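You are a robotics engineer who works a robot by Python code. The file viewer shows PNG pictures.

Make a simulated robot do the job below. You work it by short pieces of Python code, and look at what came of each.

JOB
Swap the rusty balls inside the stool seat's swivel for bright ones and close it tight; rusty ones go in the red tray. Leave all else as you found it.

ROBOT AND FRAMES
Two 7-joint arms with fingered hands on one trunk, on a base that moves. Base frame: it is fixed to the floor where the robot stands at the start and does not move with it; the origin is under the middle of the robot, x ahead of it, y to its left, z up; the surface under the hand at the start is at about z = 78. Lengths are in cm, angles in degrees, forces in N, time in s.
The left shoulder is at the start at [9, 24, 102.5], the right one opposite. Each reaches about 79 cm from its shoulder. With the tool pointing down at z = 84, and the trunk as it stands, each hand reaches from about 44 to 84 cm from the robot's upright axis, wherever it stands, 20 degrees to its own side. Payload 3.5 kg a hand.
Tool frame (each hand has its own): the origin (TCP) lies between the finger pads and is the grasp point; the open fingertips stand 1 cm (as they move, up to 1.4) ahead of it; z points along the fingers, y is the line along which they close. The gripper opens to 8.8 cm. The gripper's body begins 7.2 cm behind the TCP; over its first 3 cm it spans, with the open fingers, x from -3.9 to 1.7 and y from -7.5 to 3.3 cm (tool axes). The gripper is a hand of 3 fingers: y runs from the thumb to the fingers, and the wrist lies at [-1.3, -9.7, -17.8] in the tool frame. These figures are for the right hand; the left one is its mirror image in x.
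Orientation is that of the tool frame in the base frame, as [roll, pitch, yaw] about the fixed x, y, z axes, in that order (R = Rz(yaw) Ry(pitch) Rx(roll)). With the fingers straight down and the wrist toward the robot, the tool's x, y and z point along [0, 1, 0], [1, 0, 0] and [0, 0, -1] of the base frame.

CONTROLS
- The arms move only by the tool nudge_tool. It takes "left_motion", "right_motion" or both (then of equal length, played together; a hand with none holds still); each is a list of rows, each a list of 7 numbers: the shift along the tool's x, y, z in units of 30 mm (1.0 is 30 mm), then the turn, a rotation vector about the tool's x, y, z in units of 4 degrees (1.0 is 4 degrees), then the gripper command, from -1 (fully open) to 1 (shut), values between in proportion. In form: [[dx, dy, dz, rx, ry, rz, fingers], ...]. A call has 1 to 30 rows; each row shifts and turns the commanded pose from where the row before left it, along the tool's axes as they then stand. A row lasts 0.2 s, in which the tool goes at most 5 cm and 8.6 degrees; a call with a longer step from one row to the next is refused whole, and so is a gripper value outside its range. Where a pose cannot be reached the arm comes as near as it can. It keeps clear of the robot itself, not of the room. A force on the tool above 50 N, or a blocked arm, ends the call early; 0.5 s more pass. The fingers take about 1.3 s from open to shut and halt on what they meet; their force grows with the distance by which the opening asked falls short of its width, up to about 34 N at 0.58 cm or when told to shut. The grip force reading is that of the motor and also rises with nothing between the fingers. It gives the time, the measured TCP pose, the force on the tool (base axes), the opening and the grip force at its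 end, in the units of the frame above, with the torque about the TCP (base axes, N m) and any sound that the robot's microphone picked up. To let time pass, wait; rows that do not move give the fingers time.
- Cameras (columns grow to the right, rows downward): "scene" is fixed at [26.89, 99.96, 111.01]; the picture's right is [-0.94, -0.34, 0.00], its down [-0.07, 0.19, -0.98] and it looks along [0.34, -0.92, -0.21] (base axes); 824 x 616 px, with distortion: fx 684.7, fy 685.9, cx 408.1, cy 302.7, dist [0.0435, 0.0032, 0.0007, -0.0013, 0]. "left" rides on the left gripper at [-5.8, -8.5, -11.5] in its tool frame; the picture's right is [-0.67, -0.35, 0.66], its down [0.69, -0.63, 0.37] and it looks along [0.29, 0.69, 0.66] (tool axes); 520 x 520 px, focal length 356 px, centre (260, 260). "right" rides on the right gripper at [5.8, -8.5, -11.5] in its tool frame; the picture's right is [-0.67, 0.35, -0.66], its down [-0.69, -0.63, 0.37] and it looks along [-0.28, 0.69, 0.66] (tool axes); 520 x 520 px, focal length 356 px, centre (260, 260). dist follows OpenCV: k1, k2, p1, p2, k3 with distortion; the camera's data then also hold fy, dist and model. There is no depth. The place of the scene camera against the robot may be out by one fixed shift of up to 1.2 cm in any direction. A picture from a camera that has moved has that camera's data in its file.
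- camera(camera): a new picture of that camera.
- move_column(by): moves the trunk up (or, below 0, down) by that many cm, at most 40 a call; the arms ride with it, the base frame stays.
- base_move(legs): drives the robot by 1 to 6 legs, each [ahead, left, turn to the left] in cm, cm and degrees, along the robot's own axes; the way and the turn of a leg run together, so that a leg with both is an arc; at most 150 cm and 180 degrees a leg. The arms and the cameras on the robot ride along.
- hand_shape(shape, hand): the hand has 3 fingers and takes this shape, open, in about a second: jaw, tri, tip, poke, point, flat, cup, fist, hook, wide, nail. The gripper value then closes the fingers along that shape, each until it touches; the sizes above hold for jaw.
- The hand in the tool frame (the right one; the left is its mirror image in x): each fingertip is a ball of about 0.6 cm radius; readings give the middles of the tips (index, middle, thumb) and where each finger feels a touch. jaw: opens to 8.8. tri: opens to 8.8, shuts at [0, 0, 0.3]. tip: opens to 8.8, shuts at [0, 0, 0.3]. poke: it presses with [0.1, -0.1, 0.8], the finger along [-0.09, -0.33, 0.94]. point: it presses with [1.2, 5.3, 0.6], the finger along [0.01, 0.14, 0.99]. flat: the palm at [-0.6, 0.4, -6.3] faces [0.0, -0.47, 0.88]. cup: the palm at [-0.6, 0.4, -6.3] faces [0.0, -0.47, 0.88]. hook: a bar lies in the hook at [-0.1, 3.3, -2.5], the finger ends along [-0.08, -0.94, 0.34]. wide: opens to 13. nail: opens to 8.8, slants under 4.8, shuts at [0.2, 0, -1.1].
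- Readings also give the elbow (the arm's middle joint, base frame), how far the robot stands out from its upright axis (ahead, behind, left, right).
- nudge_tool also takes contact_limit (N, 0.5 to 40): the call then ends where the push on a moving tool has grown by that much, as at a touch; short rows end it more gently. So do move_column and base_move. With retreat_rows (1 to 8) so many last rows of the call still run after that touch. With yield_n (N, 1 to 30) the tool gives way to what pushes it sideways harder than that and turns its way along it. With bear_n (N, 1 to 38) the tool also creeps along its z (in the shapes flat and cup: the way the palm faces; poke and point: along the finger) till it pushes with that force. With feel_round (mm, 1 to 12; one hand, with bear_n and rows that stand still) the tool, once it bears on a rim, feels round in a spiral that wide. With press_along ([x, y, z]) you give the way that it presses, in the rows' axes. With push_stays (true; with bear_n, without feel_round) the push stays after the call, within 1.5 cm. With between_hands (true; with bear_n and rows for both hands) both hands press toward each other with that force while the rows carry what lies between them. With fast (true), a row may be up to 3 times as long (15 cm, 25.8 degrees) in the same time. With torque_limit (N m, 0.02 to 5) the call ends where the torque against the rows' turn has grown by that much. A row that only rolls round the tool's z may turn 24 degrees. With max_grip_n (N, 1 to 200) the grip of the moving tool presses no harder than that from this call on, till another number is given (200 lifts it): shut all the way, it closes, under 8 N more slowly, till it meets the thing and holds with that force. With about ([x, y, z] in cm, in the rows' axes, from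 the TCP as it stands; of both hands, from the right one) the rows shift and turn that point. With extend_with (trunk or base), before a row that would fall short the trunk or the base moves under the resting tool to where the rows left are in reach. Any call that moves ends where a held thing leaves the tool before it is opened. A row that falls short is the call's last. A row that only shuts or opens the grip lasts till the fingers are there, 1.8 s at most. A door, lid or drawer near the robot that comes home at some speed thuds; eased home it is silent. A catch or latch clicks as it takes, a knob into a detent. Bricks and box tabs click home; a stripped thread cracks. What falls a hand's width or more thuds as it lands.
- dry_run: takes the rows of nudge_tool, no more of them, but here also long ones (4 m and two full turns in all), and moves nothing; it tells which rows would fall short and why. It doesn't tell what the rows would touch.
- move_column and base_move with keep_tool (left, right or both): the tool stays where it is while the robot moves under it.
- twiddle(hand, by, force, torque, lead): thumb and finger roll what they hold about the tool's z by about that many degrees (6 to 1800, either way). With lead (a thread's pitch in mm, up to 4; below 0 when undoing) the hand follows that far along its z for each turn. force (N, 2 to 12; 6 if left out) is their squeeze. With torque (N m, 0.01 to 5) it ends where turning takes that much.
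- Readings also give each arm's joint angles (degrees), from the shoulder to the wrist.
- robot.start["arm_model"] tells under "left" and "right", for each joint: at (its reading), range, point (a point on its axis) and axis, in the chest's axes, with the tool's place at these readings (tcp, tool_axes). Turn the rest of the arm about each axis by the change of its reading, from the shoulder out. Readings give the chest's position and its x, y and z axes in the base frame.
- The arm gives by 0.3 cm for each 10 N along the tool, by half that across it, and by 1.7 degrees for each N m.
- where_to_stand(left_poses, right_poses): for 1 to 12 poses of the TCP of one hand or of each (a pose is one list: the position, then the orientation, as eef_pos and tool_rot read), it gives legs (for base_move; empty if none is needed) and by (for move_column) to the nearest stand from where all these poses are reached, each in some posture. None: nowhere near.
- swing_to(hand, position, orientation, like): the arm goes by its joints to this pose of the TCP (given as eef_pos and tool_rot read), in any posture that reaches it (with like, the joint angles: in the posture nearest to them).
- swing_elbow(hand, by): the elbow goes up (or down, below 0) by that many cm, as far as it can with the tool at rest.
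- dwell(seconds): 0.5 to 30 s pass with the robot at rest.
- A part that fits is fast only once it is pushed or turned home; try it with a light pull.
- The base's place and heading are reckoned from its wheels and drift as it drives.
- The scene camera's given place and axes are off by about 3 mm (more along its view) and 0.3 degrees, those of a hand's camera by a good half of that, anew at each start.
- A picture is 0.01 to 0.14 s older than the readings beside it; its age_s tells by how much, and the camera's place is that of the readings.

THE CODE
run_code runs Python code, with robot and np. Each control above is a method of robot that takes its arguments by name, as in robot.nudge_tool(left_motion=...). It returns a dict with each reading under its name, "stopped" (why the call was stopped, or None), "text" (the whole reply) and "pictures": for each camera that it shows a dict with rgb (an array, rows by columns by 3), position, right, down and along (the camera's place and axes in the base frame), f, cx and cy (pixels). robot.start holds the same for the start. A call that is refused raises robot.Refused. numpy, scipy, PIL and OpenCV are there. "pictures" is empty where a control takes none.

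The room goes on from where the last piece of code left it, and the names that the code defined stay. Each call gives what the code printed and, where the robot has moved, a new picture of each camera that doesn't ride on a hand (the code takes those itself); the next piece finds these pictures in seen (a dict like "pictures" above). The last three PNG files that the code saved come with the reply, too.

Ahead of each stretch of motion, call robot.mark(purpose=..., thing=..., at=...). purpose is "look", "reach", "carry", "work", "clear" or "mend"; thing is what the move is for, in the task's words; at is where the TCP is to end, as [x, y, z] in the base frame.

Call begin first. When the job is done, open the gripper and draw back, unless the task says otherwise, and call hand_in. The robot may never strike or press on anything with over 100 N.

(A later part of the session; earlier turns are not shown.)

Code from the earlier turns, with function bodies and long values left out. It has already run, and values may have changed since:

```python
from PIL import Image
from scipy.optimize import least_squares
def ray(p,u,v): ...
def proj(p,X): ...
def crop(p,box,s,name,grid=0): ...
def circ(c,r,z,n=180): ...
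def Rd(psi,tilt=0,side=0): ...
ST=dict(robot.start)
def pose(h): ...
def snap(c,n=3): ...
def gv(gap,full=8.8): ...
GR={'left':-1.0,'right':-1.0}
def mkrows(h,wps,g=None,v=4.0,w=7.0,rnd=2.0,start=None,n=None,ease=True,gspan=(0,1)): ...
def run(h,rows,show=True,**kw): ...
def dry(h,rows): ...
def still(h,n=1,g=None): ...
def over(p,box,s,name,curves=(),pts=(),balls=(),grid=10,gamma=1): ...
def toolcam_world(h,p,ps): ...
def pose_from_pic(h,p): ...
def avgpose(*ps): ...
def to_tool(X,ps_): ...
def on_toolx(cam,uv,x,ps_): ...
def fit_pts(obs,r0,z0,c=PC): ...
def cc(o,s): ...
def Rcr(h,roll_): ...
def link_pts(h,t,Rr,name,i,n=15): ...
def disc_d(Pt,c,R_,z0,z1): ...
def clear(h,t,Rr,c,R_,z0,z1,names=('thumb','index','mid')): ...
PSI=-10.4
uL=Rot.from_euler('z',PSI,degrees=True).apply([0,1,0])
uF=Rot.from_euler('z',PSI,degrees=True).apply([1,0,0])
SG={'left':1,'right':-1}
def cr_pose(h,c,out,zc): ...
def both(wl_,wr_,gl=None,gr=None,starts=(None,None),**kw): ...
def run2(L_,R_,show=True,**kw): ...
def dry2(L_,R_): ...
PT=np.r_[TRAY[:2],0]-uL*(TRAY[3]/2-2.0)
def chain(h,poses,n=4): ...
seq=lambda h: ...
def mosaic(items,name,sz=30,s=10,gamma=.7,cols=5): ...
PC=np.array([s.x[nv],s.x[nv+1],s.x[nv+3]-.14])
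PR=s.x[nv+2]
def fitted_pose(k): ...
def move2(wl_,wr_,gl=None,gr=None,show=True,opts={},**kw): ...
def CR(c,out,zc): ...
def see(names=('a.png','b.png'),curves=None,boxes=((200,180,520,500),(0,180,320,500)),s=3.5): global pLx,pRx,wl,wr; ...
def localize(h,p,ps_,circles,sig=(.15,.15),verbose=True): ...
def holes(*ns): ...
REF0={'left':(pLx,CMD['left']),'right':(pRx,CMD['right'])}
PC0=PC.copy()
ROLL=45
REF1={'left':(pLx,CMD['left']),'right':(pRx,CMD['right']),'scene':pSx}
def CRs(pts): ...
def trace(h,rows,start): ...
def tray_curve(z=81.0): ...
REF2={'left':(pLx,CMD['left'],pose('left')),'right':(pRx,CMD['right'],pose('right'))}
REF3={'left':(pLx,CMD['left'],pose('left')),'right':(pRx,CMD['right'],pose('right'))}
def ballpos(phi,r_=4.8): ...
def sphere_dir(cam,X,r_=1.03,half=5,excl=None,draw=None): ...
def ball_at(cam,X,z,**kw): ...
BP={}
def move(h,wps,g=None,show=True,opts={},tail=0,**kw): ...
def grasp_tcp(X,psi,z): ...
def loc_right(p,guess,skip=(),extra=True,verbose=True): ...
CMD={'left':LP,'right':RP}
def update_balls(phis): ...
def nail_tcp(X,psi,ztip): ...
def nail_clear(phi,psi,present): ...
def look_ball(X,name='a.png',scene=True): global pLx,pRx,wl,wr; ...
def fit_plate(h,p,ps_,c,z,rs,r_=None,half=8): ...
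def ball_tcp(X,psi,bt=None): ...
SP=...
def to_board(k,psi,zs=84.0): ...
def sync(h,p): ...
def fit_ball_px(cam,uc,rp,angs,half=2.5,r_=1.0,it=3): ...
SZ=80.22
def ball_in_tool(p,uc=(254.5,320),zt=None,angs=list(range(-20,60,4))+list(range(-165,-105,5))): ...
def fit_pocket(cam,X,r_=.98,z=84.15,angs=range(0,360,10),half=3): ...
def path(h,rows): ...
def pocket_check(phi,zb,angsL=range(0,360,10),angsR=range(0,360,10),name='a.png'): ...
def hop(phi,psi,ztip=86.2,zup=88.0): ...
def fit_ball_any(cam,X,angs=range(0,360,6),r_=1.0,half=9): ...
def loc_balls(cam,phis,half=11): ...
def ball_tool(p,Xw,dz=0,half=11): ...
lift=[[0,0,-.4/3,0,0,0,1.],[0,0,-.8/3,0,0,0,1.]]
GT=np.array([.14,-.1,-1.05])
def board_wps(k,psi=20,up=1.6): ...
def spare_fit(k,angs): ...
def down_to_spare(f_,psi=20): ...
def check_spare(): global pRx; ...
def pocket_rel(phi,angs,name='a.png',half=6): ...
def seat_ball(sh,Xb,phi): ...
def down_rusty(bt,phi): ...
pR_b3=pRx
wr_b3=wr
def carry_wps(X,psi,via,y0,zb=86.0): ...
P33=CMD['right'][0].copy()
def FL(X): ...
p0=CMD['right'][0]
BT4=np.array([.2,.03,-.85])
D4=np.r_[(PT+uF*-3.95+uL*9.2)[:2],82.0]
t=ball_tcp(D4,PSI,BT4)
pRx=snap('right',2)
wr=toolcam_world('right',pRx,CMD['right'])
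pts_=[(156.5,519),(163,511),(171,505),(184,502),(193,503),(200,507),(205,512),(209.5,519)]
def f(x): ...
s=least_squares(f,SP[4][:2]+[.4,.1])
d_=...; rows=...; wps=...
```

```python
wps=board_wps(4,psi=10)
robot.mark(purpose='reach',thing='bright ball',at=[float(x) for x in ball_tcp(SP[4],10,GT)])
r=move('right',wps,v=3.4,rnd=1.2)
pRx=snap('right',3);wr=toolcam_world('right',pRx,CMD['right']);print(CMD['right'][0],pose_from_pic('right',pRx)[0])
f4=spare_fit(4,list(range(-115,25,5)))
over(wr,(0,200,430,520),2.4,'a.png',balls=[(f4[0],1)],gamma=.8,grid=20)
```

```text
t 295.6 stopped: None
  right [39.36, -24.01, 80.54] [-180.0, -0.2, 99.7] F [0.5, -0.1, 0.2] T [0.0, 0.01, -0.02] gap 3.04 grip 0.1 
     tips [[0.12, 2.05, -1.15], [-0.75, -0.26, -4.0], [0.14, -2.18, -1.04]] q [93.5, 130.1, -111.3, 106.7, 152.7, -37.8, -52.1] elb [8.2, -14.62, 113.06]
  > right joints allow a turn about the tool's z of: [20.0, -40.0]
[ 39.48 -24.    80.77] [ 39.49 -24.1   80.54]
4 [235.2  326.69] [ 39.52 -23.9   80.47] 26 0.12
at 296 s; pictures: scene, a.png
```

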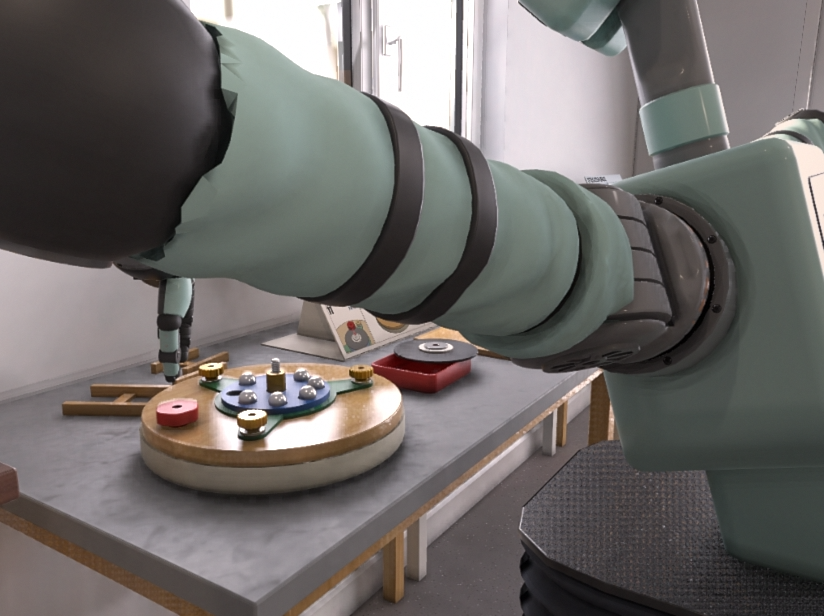

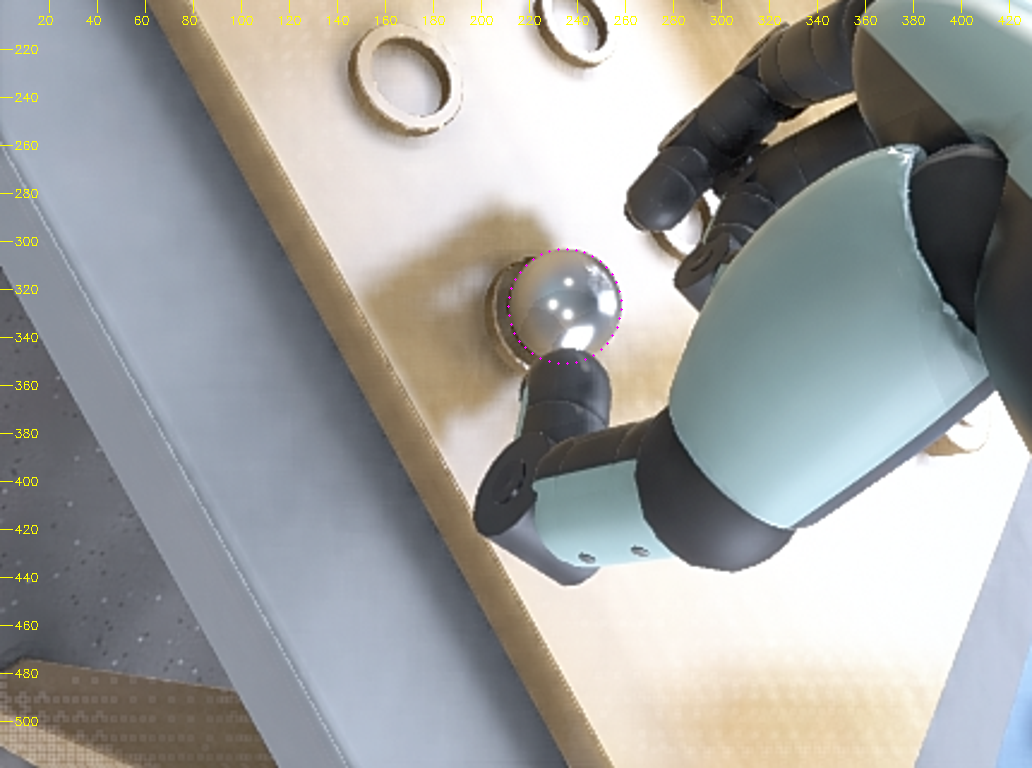

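```python
X=wr['position']+f4[1]*(80.44-wr['position'][2])/f4[1][2];t=ball_tcp(X,10,GT);p0=CMD['right'][0];print(X,t)
r=move('right',[(np.r_[t[:2],p0[2]-.45],Rd(10)),(t,Rd(10))],opts=dict(contact_limit=2),v=.6,rnd=.2)
ft=check_spare()
```

```text
[ 39.55 -23.91  80.44] [ 39.67 -24.03  79.39]
t 296.5 stopped: None
  right [39.72, -23.94, 79.19] [-180.0, -0.2, 99.7] F [-0.1, -0.5, -0.3] T [0.0, -0.01, 0.03] gap 3.04 grip 0.0 
     tips [[0.12, 2.05, -1.15], [-0.75, -0.26, -4.0], [0.14, -2.18, -1.04]] q [94.4, 128.6, -114.3, 106.2, 153.6, -35.4, -54.9] elb [8.85, -14.68, 112.57]
  > right joints allow a turn about the tool's z of: [20.0, -40.0]
ball in tool [ 0.09 -0.08 -1.03] 28 0.7 at z-1.05 [ 0.1  -0.1  -1.05] [ 39.71 -24.11  79.22]
at 297 s; pictures: scene, a.png
```

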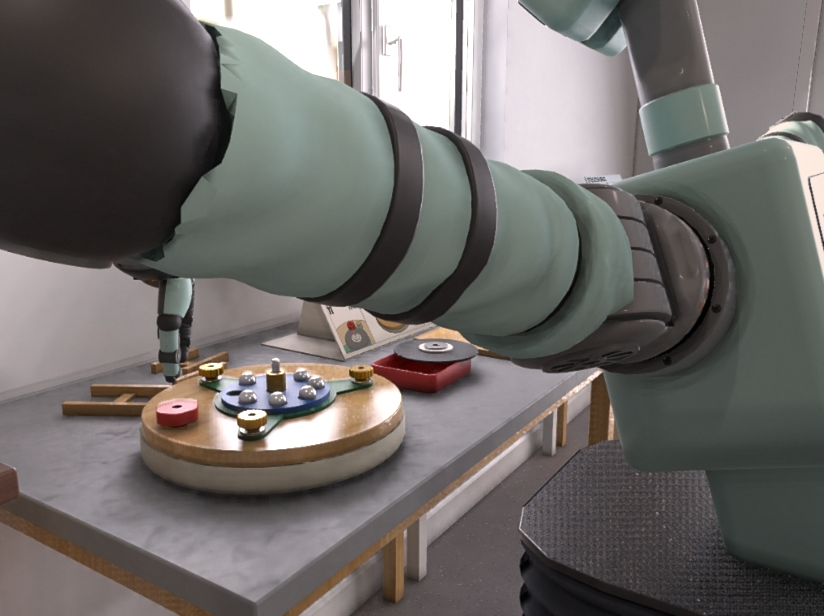

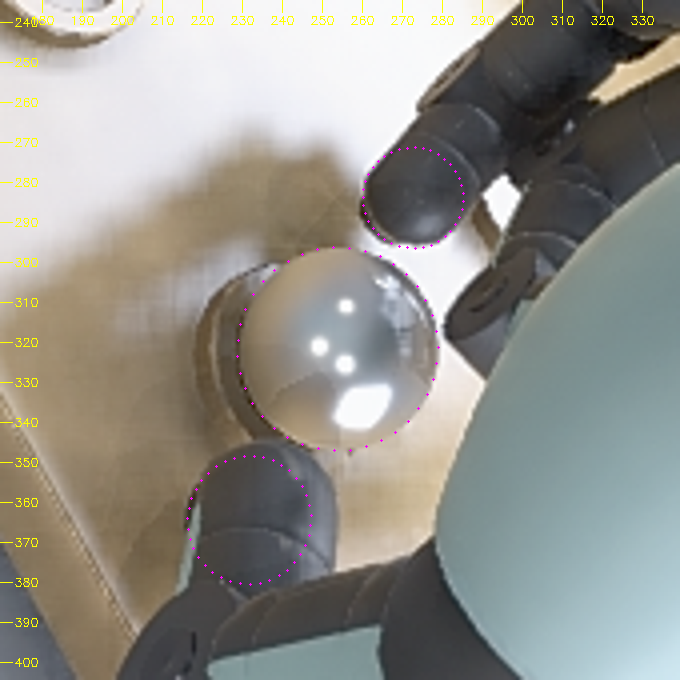

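```python
r=run('right',still('right',1,gv(2.7))+still('right',1,1.0)+still('right',2,1.0),max_grip_n=5)
ft=check_spare();CMD['right']=(avgpose(pose('right'),pose_from_pic('right',pRx))[0],Rd(9.8));print(CMD['right'][0],P33)
pLx=snap('left',3);wl=toolcam_world('left',pLx,CMD['left']);print(fit_pocket(wl,BP[33]))
BB=np.array([.16,-.1,-1.06])
X=P33+Rd(2)@np.array([.19,.08,0])
wps=carry_wps(X,2,np.array([-1.8,-4.5,89.0,3.7]),10)
rows=mkrows('right',wps,start=CMD['right'],v=3.2,rnd=1.1);dry('right',rows+[[0,0,1.2/3,0,0,0,1]]);print(X,path('right',rows).round(2))
```

```text
t 298.3 stopped: None
  right [39.72, -23.94, 79.2] [-180.0, -0.2, 99.7] F [1.2, -0.9, -0.4] T [-0.01, 0.02, -0.01] gap 1.58 grip 5.2 
     tips [[0.23, 1.26, -1.08], [-0.68, -0.35, -4.53], [0.22, -1.45, -1.25]] q [94.4, 128.6, -114.2, 106.2, 153.5, -35.4, -54.8] elb [8.85, -14.68, 112.57]
  > right_touch: [[0.23, 0.92, -1.07], -, [0.21, -1.12, -1.11]]
  > right joints allow a turn about the tool's z of: [20.0, -40.0]
ball in tool [ 0.42 -0.39 -1.48] 27 0.64 at z-1.05 [ 0.2  -0.05 -1.05] [ 39.7  -24.11  79.24]
[ 39.71 -24.02  79.22] [71.29 36.76 83.66]
(array([71.28, 37.13, 84.43]), np.float64(0.9777112546502801), 36)
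Traceback (most recent call last):
  File "code118", line 7, in <module>
    rows=mkrows('right',wps,start=CMD['right'],v=3.2,rnd=1.1);dry('right',rows+[[0,0,1.2/3,0,0,0,1]]);print(X,path('right',rows).round(2))
                                                              ~~~^^^^^^^^^^^^^^^^^^^^^^^^^^^^^^^^^^^^
  File "code17", line 36, in dry
    r=robot.dry_run(**{h+'_motion':rows});print('DRY',len(rows),r['text'][:700]);return r
Refused: the rows must be a list of 1 to 30 entries
at 298 s; pictures: scene, a.png
```

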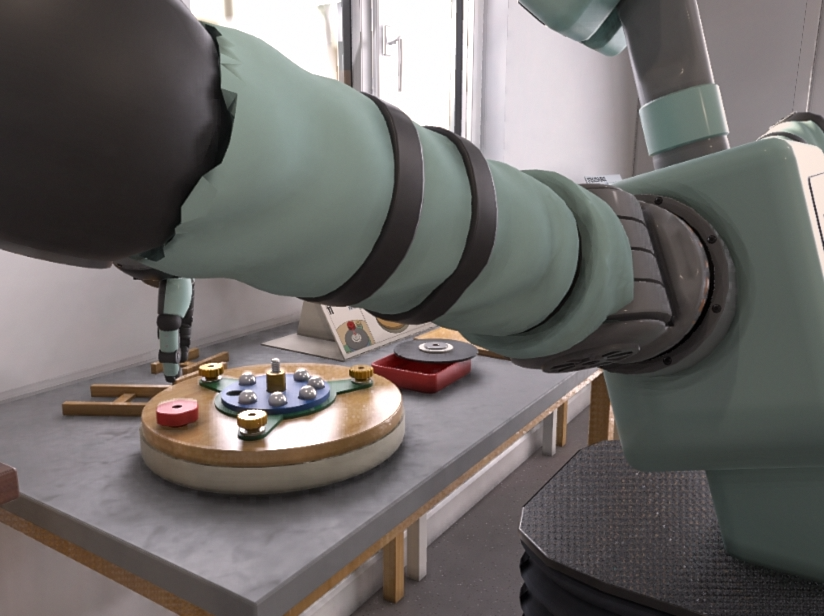

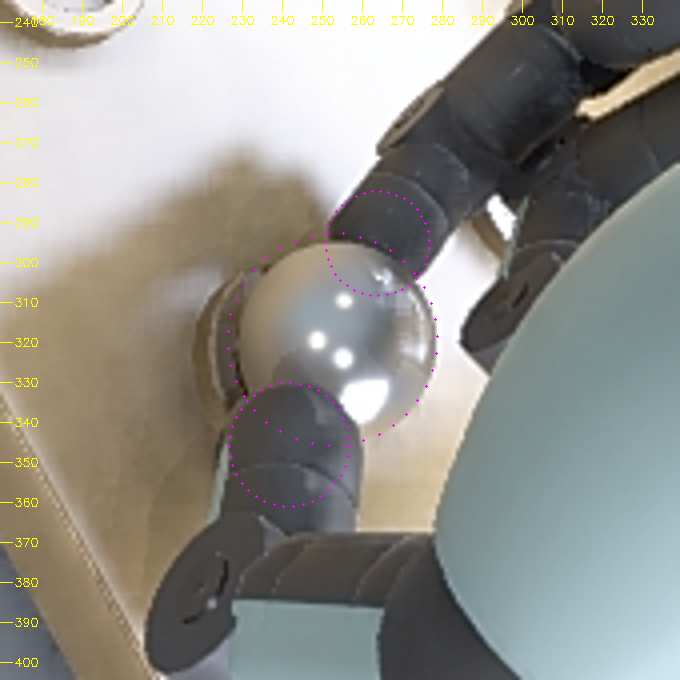

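```python
rows=mkrows('right',wps,start=CMD['right'],v=3.5,rnd=1.1);print(len(rows));d_=dry('right',rows);print(X,path('right',rows).round(2)[[0,1,2,3,4,-8,-7,-6,-5,-4,-3,-2,-1]])
if 'every row is in reach' in d_['text']:
    robot.mark(purpose='carry',thing='bright ball',at=[float(x) for x in ball_tcp([X[0],X[1],84.82],2,BB)])
    r=move('right',wps,v=3.5,rnd=1.1)
    look_ball(np.r_[X[:2],86.0],name='b.png')
    print(CMD['right'][0],pose_from_pic('right',pRx)[0])
    sh,Xb=pocket_rel(33,range(55,205,5));print(fit_pocket(wl,BP[33],angs=range(0,250,10)))
```

```text
29
DRY 29 every row is in reach
right fingertips at the last pose, as now bent (base frame): [[72.5, 37.1, 86.3], [71.0, 36.2, 89.7], [69.7, 37.0, 86.4]]
[71.36 36.95 83.66] [[ 39.71 -24.02  79.59]
 [ 39.72 -24.    80.65]
 [ 39.91 -23.64  82.19]
 [ 40.65 -22.22  83.7 ]
 [ 41.7  -20.2   85.33]
 [ 68.22  29.59  88.86]
 [ 69.53  32.12  88.95]
 [ 70.52  34.45  88.82]
 [ 71.23  36.2   88.4 ]
 [ 71.44  36.74  87.21]
 [ 71.46  36.79  85.98]
 [ 71.46  36.79  85.2 ]
 [ 71.46  36.8   84.94]]
t 304.8 stopped: None
  right [71.23, 36.91, 85.28] [179.8, -0.1, 92.4] F [0.3, -0.9, 0.1] T [0.01, 0.01, -0.03] gap 1.54 grip 5.0 
     tips [[0.17, 1.16, -1.1], [-0.68, -0.21, -4.76], [0.22, -1.45, -1.25]] q [104.2, 20.8, -72.1, 87.6, 81.0, -96.7, 105.1] elb [50.89, 7.97, 102.55]
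  > right_touch: [[0.15, 0.91, -1.04], -, [0.22, -1.12, -1.09]]
  > right joints allow a turn about the tool's z of: [60.0, -120.0]
[71.46 36.8  84.94] [71.37 36.76 85.3 ]
hand [71.3  36.84 85.29] ball [71.19 36.99 86.35] pocket (array([71.34, 36.88, 84.43]), np.float64(1.0324700647751053), 30) shift [ 0.15 -0.11]
(array([71.26, 36.98, 84.43]), np.float64(0.9736821197010067), 22)
at 305 s; pictures: scene, b.png, a.png
```

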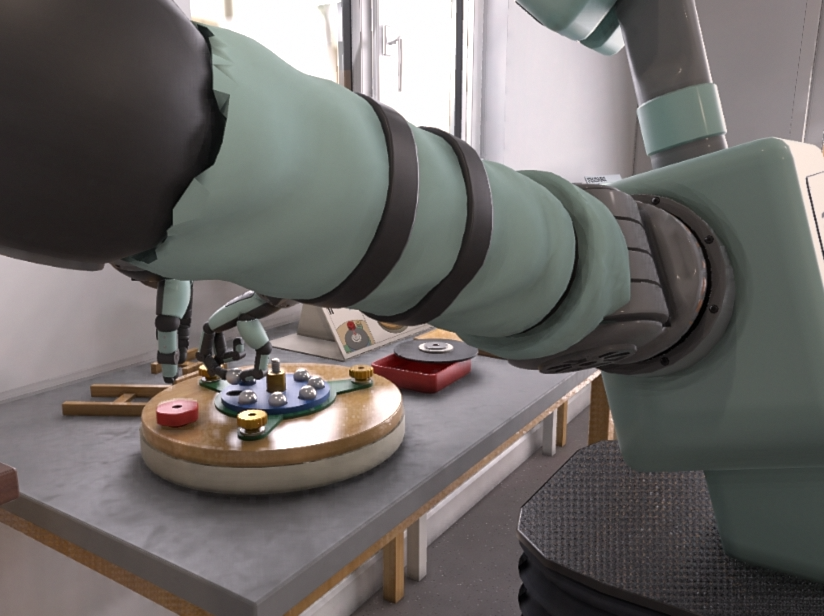

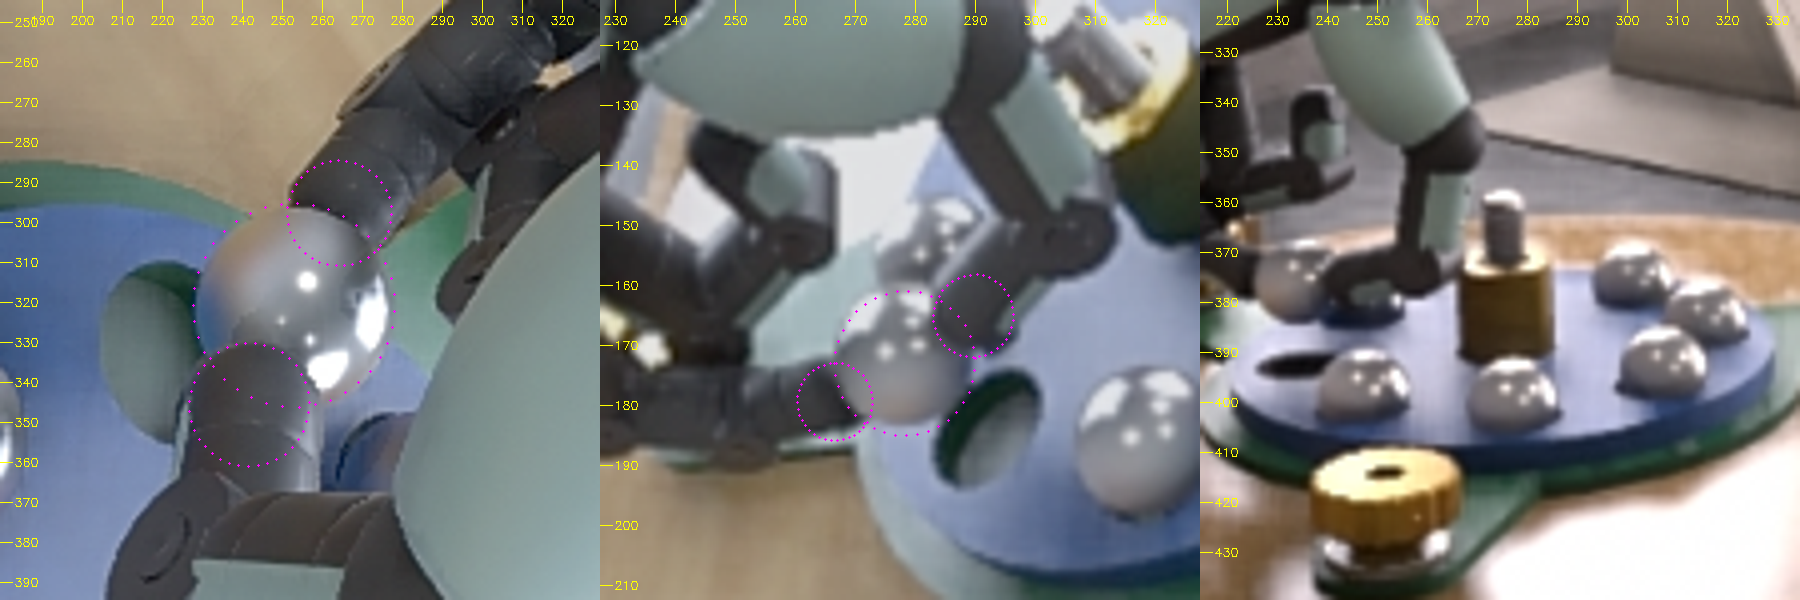

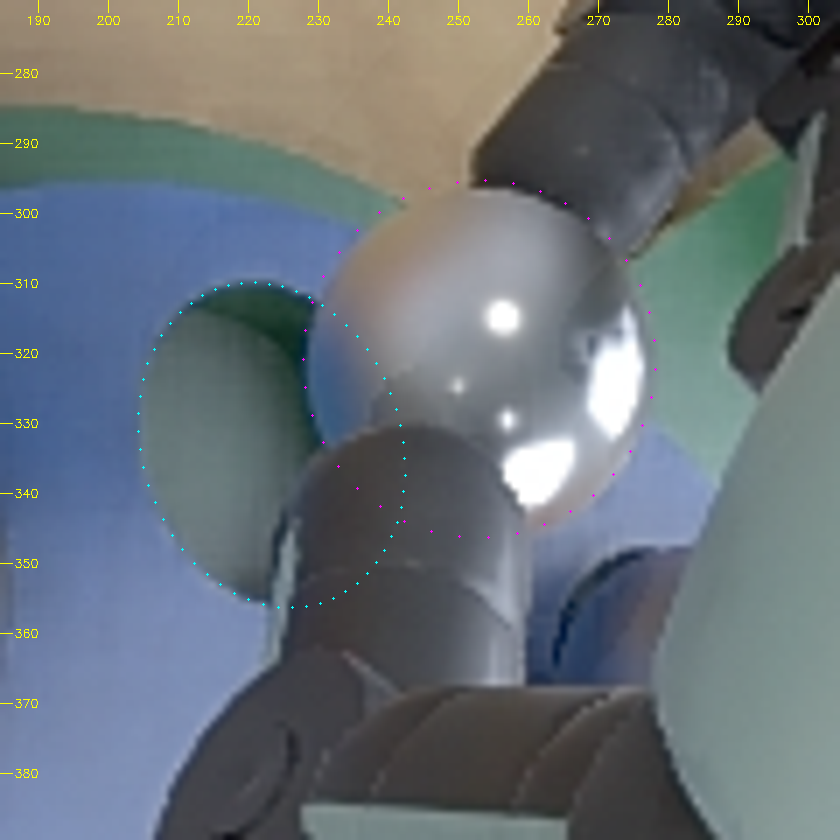

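```python
seat_ball(np.array([.09,-.06,0]),Xb-[0,0,.08],33)
crop(snap('scene',4),(205,340,345,430),8,'b.png',10)
u=proj(wl,PC0)[0];over(wl,(int(u[0])-90,int(u[1])-90,int(u[0])+90,int(u[1])+90),5,'c.png',gamma=.7)
```

```text
t 306.1 stopped: None
  right [71.27, 36.73, 83.74] [179.8, -0.1, 92.4] F [0.1, 0.4, -0.2] T [0.01, 0.0, -0.03] gap 1.47 grip 4.9 
     tips [[0.32, 1.17, -0.98], [-0.68, -0.21, -4.76], [0.22, -1.45, -1.25]] q [102.7, 20.4, -72.9, 87.3, 78.9, -95.5, 104.9] elb [50.87, 8.01, 101.73]
  > right_touch: [[0.25, 0.92, -1.05], -, [0.16, -1.14, -1.08]]
  > right joints allow a turn about the tool's z of: [60.0, -120.0]
t 307.5 stopped: None
  right [71.26, 36.74, 83.77] [179.8, -0.1, 92.4] F [0.4, 0.4, -1.0] T [0.0, 0.01, 0.0] gap 3.03 grip 0.1 
     tips [[0.06, 2.04, -0.95], [-0.69, -0.26, -4.02], [0.08, -2.22, -1.11]] q [102.7, 20.4, -72.8, 87.3, 78.9, -95.5, 104.9] elb [51.04, 8.1, 102.06]
  > right joints allow a turn about the tool's z of: [60.0, -120.0]
at 308 s; pictures: scene, a.png, b.png, c.png
```

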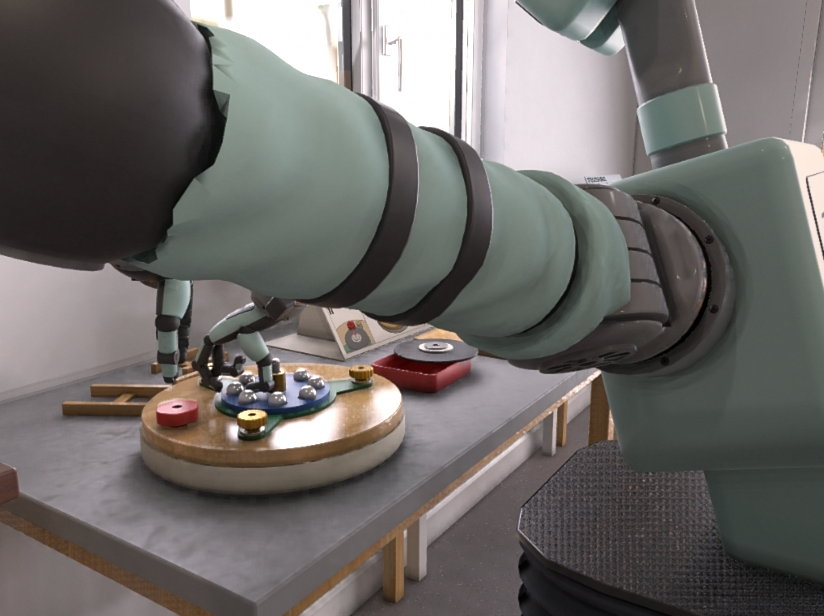

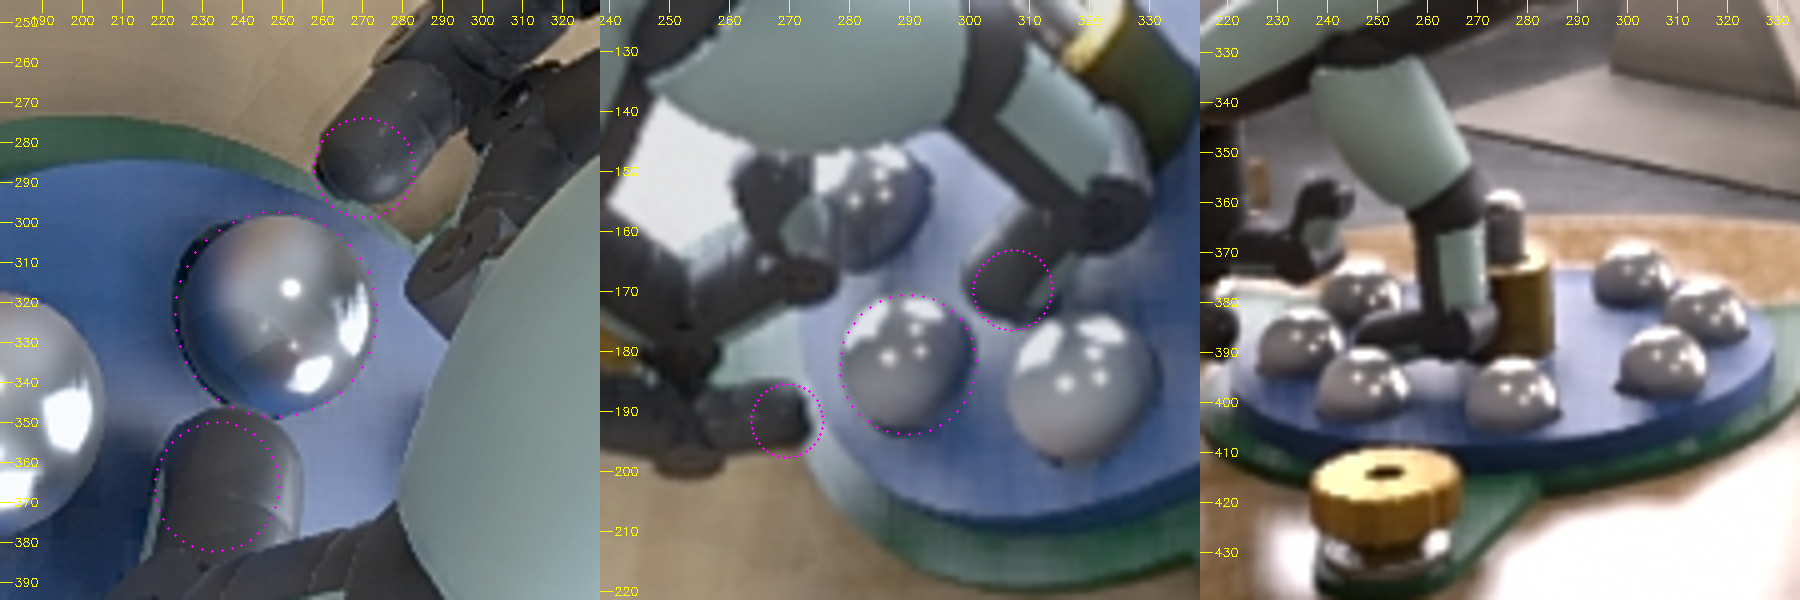

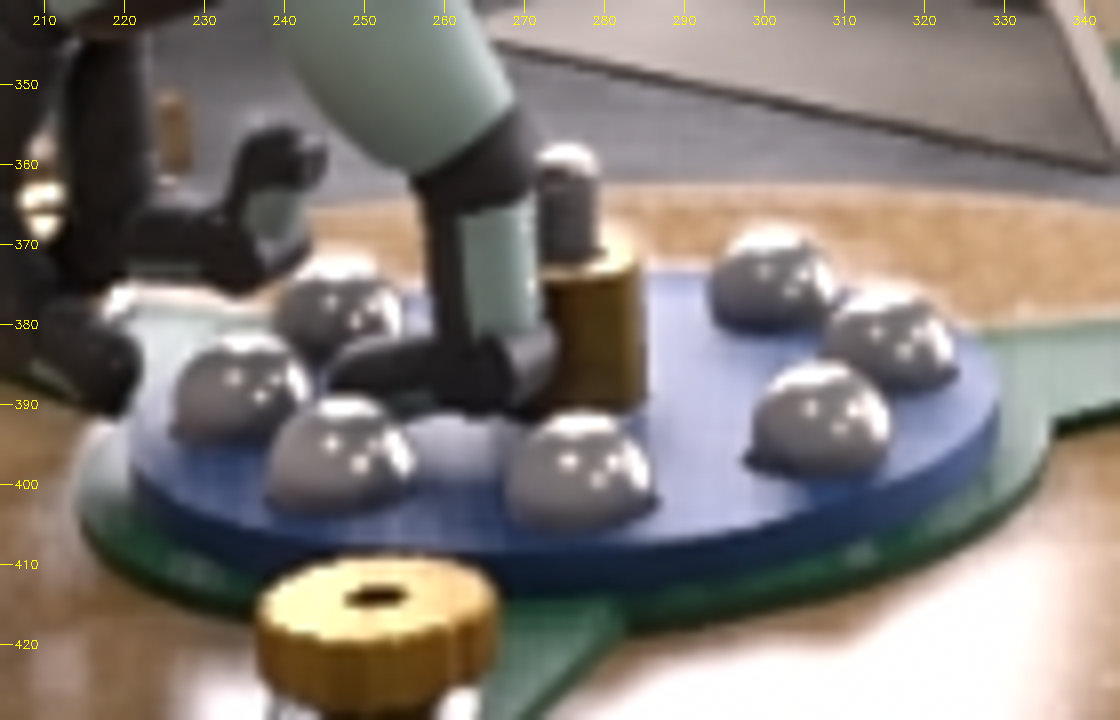

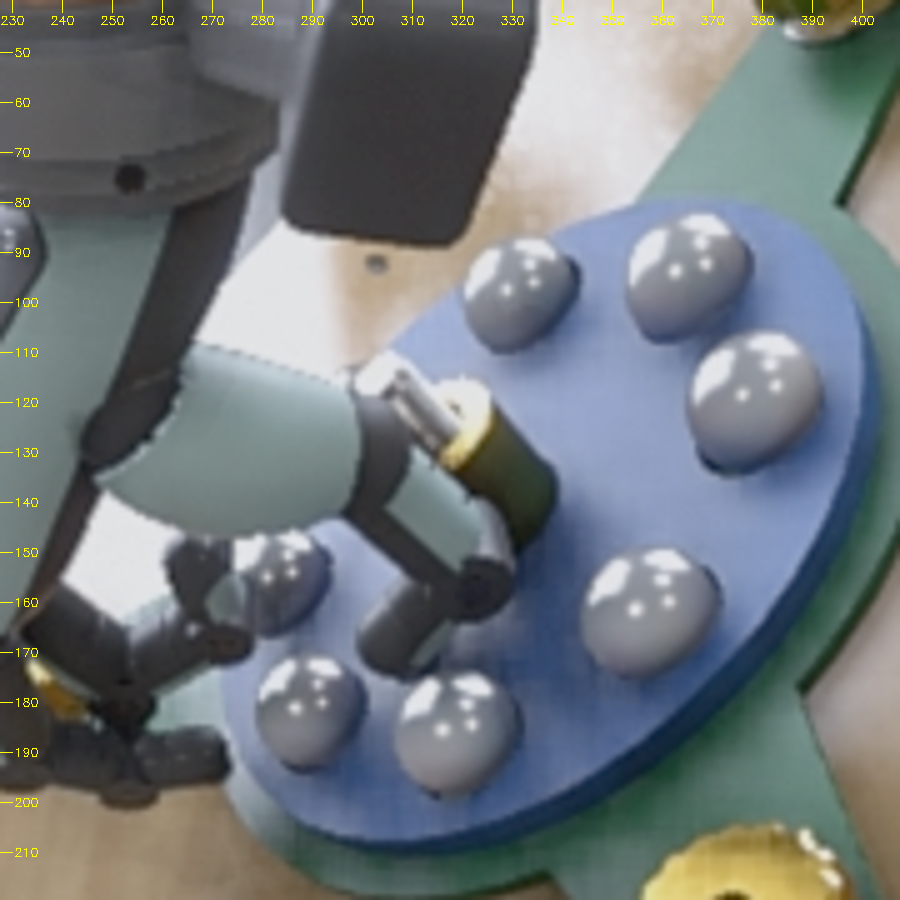

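```python
print(SG,ROLL,PSI,PT,PC,PR)
for n in('REF0','REF1','REF2','REF3'):
    q=globals()[n];print(n,type(q),[type(x) for x in q] if not isinstance(q,dict) else list(q))
print({k:v for k,v in ST.items() if k not in('text',)})
```

```text
{'left': 1, 'right': -1} 45 -10.4 [58.32  2.13  0.  ] [67.43 34.33 85.71] 6.560389567080843
REF0 <class 'dict'> ['left', 'right']
REF1 <class 'dict'> ['left', 'right', 'scene']
REF2 <class 'dict'> ['left', 'right']
REF3 <class 'dict'> ['left', 'right']
{'stopped': None, 'time': 307.5, 'left_eef_pos': [65.84, 53.06, 92.86], 'left_tool_rot': [-180.0, 0.0, 30.1], 'left_wrist_force': [1.0, -0.4, 0.6], 'left_ft_torque': [0.01, -0.02, 0.03], 'left_finger_gap': 3.79, 'left_grasp_force': 0.0, 'left_shape': 'tip', 'left_fingertips': [[0.03, 2.56, 0.35], [0.67, -0.37, -3.88], [-0.03, -2.61, 0.3]], 'left_joint angles': [82.8, 107.0, -57.5, 126.3, 126.8, -57.8, 8.9], 'left_elbow': [42.97, 83.87, 111.94], 'right_eef_pos': [71.26, 36.74, 83.77], 'right_tool_rot': [179.8, -0.1, 92.4], 'right_wrist_force': [0.4, 0.4, -1.0], 'right_ft_torque': [0.0, 0.01, 0.0], 'right_finger_gap': 3.03, 'right_grasp_force': 0.1, 'right_shape': 'nail', 'right_fingertips': [[0.06, 2.04, -0.95], [-0.69, -0.26, -4.02], [0.08, -2.22, -1.11]], 'right_joint angles': [102.7, 20.4, -72.8, 87.3, 78.9, -95.5, 104.9], 'right_elbow': [51.04, 8.1, 102.06], 'trunk travel left (down, up)': [-11.9, 33.5], 'robot x, y, heading': [14.23, 37.06, -12.9], 'stands out': [60.8, 23.8, 59.6, 29.8], 'chest position': [20.48, 35.81, 103.12], 'chest axes': [[0.9318, -0.2118, -0.2948], [0.2212, 0.9752, -0.0017], [0.2878, -0.0636, 0.9556]], 'pictures': {'scene': {'position': array([ 26.89,  99.96, 111.01]), 'right': array([-0.94, -0.34,  0.  ]), 'down': array([-0.07,  0.19, -0.98]), 'along': array([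 0.34, -0.92, -0.21]), 'f': 684.7, 'cx': 408.1, 'cy': 302.7, 'fy': 685.9, 'dist': array([ 0.04,  0.  ,  0.  , -0.  ,  0.  ]), 'model': 'radial', 'age_s': 0.073, 'rgb': array([[[218, 205, 207],
        [218, 204, 205],
        [220, 205, 206],
        ...,
        [126, 118, 118],
        [ 82,  75,  75],
        [ 99,  91,  90]],

       [[217, 204, 205],
        [219, 205, 207],
        [219, 205, 206],
        ...,
        [116, 108, 108],
        [ 76,  69,  69],
        [ 96,  88,  88]],

       [[217, 205, 206],
        [219, 206, 207],
        [220, 206, 207],
        ...,
        [112, 103, 103],
        [ 84,  77,  76],
        [ 97,  89,  88]],

       ...,

       [[111, 101,  98],
        [112, 101,  97],
        [112, 101,  98],
        ...,
        [ 19,  17,  20],
        [ 19,  18,  20],
        [ 18,  18,  20]],

       [[111, 101,  97],
        [111, 100,  97],
        [112, 100,  97],
        ...,
        [ 21,  19,  22],
        [ 20,  18,  20],
        [ 19,  18,  21]],

       [[111, 102,  97],
        [111, 100,  96],
        [111,  99,  96],
        ...,
        [ 23,  20,  22],
        [ 22,  21,  23],
        [ 21,  20,  23]]], shape=(616, 824, 3), dtype=uint8)}, 'right': {'position': array([ 32.07,   6.15, 120.2 ]), 'right': array([ 0.35, -0.67,  0.66]), 'down': array([-0.63, -0.69, -0.36]), 'along': array([ 0.69, -0.29, -0.66]), 'f': 355.5, 'cx': 260.0, 'cy': 260.0, 'age_s': 0.045, 'rgb': array([[[132,  47,  48],
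        [138,  49,  51],
        [145,  53,  55],
        ...,
        [176, 184, 200],
        [176, 183, 199],
        [176, 182, 199]],

       [[138,  51,  52],
        [142,  52,  53],
        [144,  52,  53],
        ...,
        [176, 184, 199],
        [176, 183, 199],
        [175, 181, 197]],

       [[140,  51,  50],
        [146,  54,  54],
        [148,  53,  53],
        ...,
        [172, 181, 195],
        [170, 178, 192],
        [185, 192, 205]],

       ...,

       [[ 99,  98, 106],
        [ 97,  96, 105],
        [ 95,  94, 102],
        ...,
        [ 44,  50,  55],
        [ 43,  49,  54],
        [ 43,  49,  55]],

       [[100,  99, 107],
        [100,  99, 108],
        [ 96,  95, 104],
        ...,
        [ 44,  51,  55],
        [ 45,  51,  56],
        [ 43,  50,  55]],

       [[ 89,  88,  97],
        [100, 100, 108],
        [ 98,  99, 106],
        ...,
        [ 46,  51,  57],
        [ 45,  50,  55],
        [ 44,  50,  55]]], shape=(520, 520, 3), dtype=uint8)}, 'left': {'position': array([ 30.4 ,  34.82, 111.4 ]), 'right': array([-0.35, -0.67, -0.65]), 'down': array([-0.63,  0.69, -0.37]), 'along': array([ 0.69,  0.28, -0.66]), 'f': 355.5, 'cx': 260.0, 'cy': 260.0, 'age_s': 0.035, 'rgb': array([[[153, 157, 167],
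        [153, 158, 167],
        [153, 157, 167],
        ...,
        [ 98,  34,  38],
        [105,  41,  46],
        [105,  42,  46]],

       [[153, 158, 168],
        [153, 158, 167],
        [152, 157, 166],
        ...,
        [109,  48,  53],
        [115,  54,  59],
        [115,  54,  58]],

       [[153, 157, 167],
        [153, 157, 166],
        [154, 159, 167],
        ...,
        [111,  53,  59],
        [115,  58,  63],
        [110,  52,  56]],

       ...,

       [[ 76,  80,  88],
        [ 77,  81,  89],
        [ 77,  81,  89],
        ...,
        [ 85,  84,  86],
        [ 86,  84,  87],
        [ 85,  83,  86]],

       [[ 77,  81,  89],
        [ 78,  82,  90],
        [ 76,  80,  88],
        ...,
        [ 84,  82,  84],
        [ 84,  82,  84],
        [ 86,  83,  85]],

       [[ 78,  82,  90],
        [ 78,  82,  90],
        [ 76,  81,  89],
        ...,
        [ 84,  82,  84],
        [ 83,  81,  83],
        [ 84,  83,  83]]], shape=(520, 520, 3), dtype=uint8)}}, 'arm_model': {'left': {'at': [-19.63, 85.43, 70.86, 128.82, 124.98, -104.6, 64.58], 'range': [[-66.0, 170.0], [-23.0, 147.0], [-147.0, 147.0], [2.0, 144.0], [-164.0, 164.0], [-164.0, 164.0], [-172.0, 172.0]], 'point': [[3.64, 17.15, 0.07], [2.97, 23.86, 0.19], [1.84, 32.8, -0.33], [0.95, 54.03, 0.72], [6.76, 51.67, 7.98], [17.38, 41.45, 20.65], [21.84, 41.46, 17.43]], 'axis': [[0.0013, -0.9549, -0.2969], [0.9428, 0.1001, -0.3179], [0.1248, -0.9905, 0.058], [0.7894, 0.0637, -0.6106], [-0.5465, 0.5259, -0.6517], [-0.8636, -0.3704, -0.3421], [-0.8107, -0.0008, 0.5855]], 'slides': [False, False, False, False, False, False, False], 'tcp': [31.88, 40.21, 6.52], 'tool_axes': [[0.0006, 1.0, 0.0022], [0.9555, -0.0012, 0.2951], [0.2951, 0.0019, -0.9555]]}, 'right': {'at': [146.06, 50.33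, -75.05, 116.42, -119.18, 114.43, -119.38], 'range': [[-66.0, 170.0], [-23.0, 147.0], [-147.0, 147.0], [2.0, 144.0], [-164.0, 164.0], [-164.0, 164.0], [-172.0, 172.0]], 'point': [[3.66, -17.45, 0.02], [4.76, -23.12, 3.5], [8.96, -25.99, 10.96], [18.99, -29.97, 29.3], [19.06, -20.54, 31.1], [16.42, -1.35, 29.5], [20.88, -1.34, 26.28]], 'axis': [[-0.0005, -0.9558, 0.2942], [0.8314, -0.1639, -0.531], [0.465, -0.318, 0.8262], [-0.8817, -0.0825, 0.4645], [-0.1357, 0.9874, -0.0821], [-0.0372, 0.4263, -0.9038], [0.8104, 0.0019, -0.5858]], 'slides': [False, False, False, False, False, False, False], 'tcp': [30.92, -0.04, 15.37], 'tool_axes': [[-0.0011, 1.0, 0.0017], [0.9556, 0.0006, 0.2947], [0.2947, 0.002, -0.9556]]}}, "left joints allow a turn about the tool's z of": [60.0, -100.0], 'left_mean force': [-0.08, 0.05, 0.0], 'right_mean force': [-0.18, -0.1, -0.12], 'fingers rolled': -433.0, 'strokes': 7, 'left_touch': [[-0.43, 2.9, -0.36], None, [-0.75, -3.1, -0.65]], 'stopped in row 4 (left hand)': "the force on the tool changed by as much as was asked; the commanded pose now lies on the row's line, as far along as the tool got", 'stopped in row 5 (left hand)': "the force on the tool changed by as much as was asked; the commanded pose now lies on the row's line, as far along as the tool got", "right joints allow a turn about the tool's z of": [60.0, -120.0], 'right_touch': [[0.25, 0.92, -1.05], None, [0.16, -1.14, -1.08]], 'stopped in row 4 (right hand)': "the force on the tool changed by as much as was asked; the commanded pose now lies on the row's line, as far along as the tool got", 'stopped in row 5 (right hand)': "the force on the tool changed by as much as was asked; the commanded pose now lies on the row's line, as far along as the tool got"}
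at 308 s; pictures: none, as the robot has not moved
```

```python
def two(R_):
    out=[]
    for h in('left','right'):
        q=R_[h]
        if isinstance(q,tuple): q=q[0]
        out.append(q['rgb'])
    return np.hstack(out)
for n in('REF0','REF1','REF2','REF3'):
    R_=globals()[n]
    for h in('left','right'):
        q=R_[h];print(n,h,type(q), (pose_from_pic(h,q)[0].round(2) if isinstance(q,dict) else [type(x) for x in q]))
Image.fromarray(np.vstack([two(REF0),two(REF1)])).save('a.png');Image.fromarray(np.vstack([two(REF2),two(REF3)])).save('b.png')
```

```text
REF0 left <class 'tuple'> [<class 'dict'>, <class 'tuple'>]
REF0 right <class 'tuple'> [<class 'dict'>, <class 'tuple'>]
REF1 left <class 'tuple'> [<class 'dict'>, <class 'tuple'>]
REF1 right <class 'tuple'> [<class 'dict'>, <class 'tuple'>]
REF2 left <class 'tuple'> [<class 'dict'>, <class 'tuple'>, <class 'tuple'>]
REF2 right <class 'tuple'> [<class 'dict'>, <class 'tuple'>, <class 'tuple'>]
REF3 left <class 'tuple'> [<class 'dict'>, <class 'tuple'>, <class 'tuple'>]
REF3 right <class 'tuple'> [<class 'dict'>, <class 'tuple'>, <class 'tuple'>]
at 308 s; pictures: a.png, b.png
```

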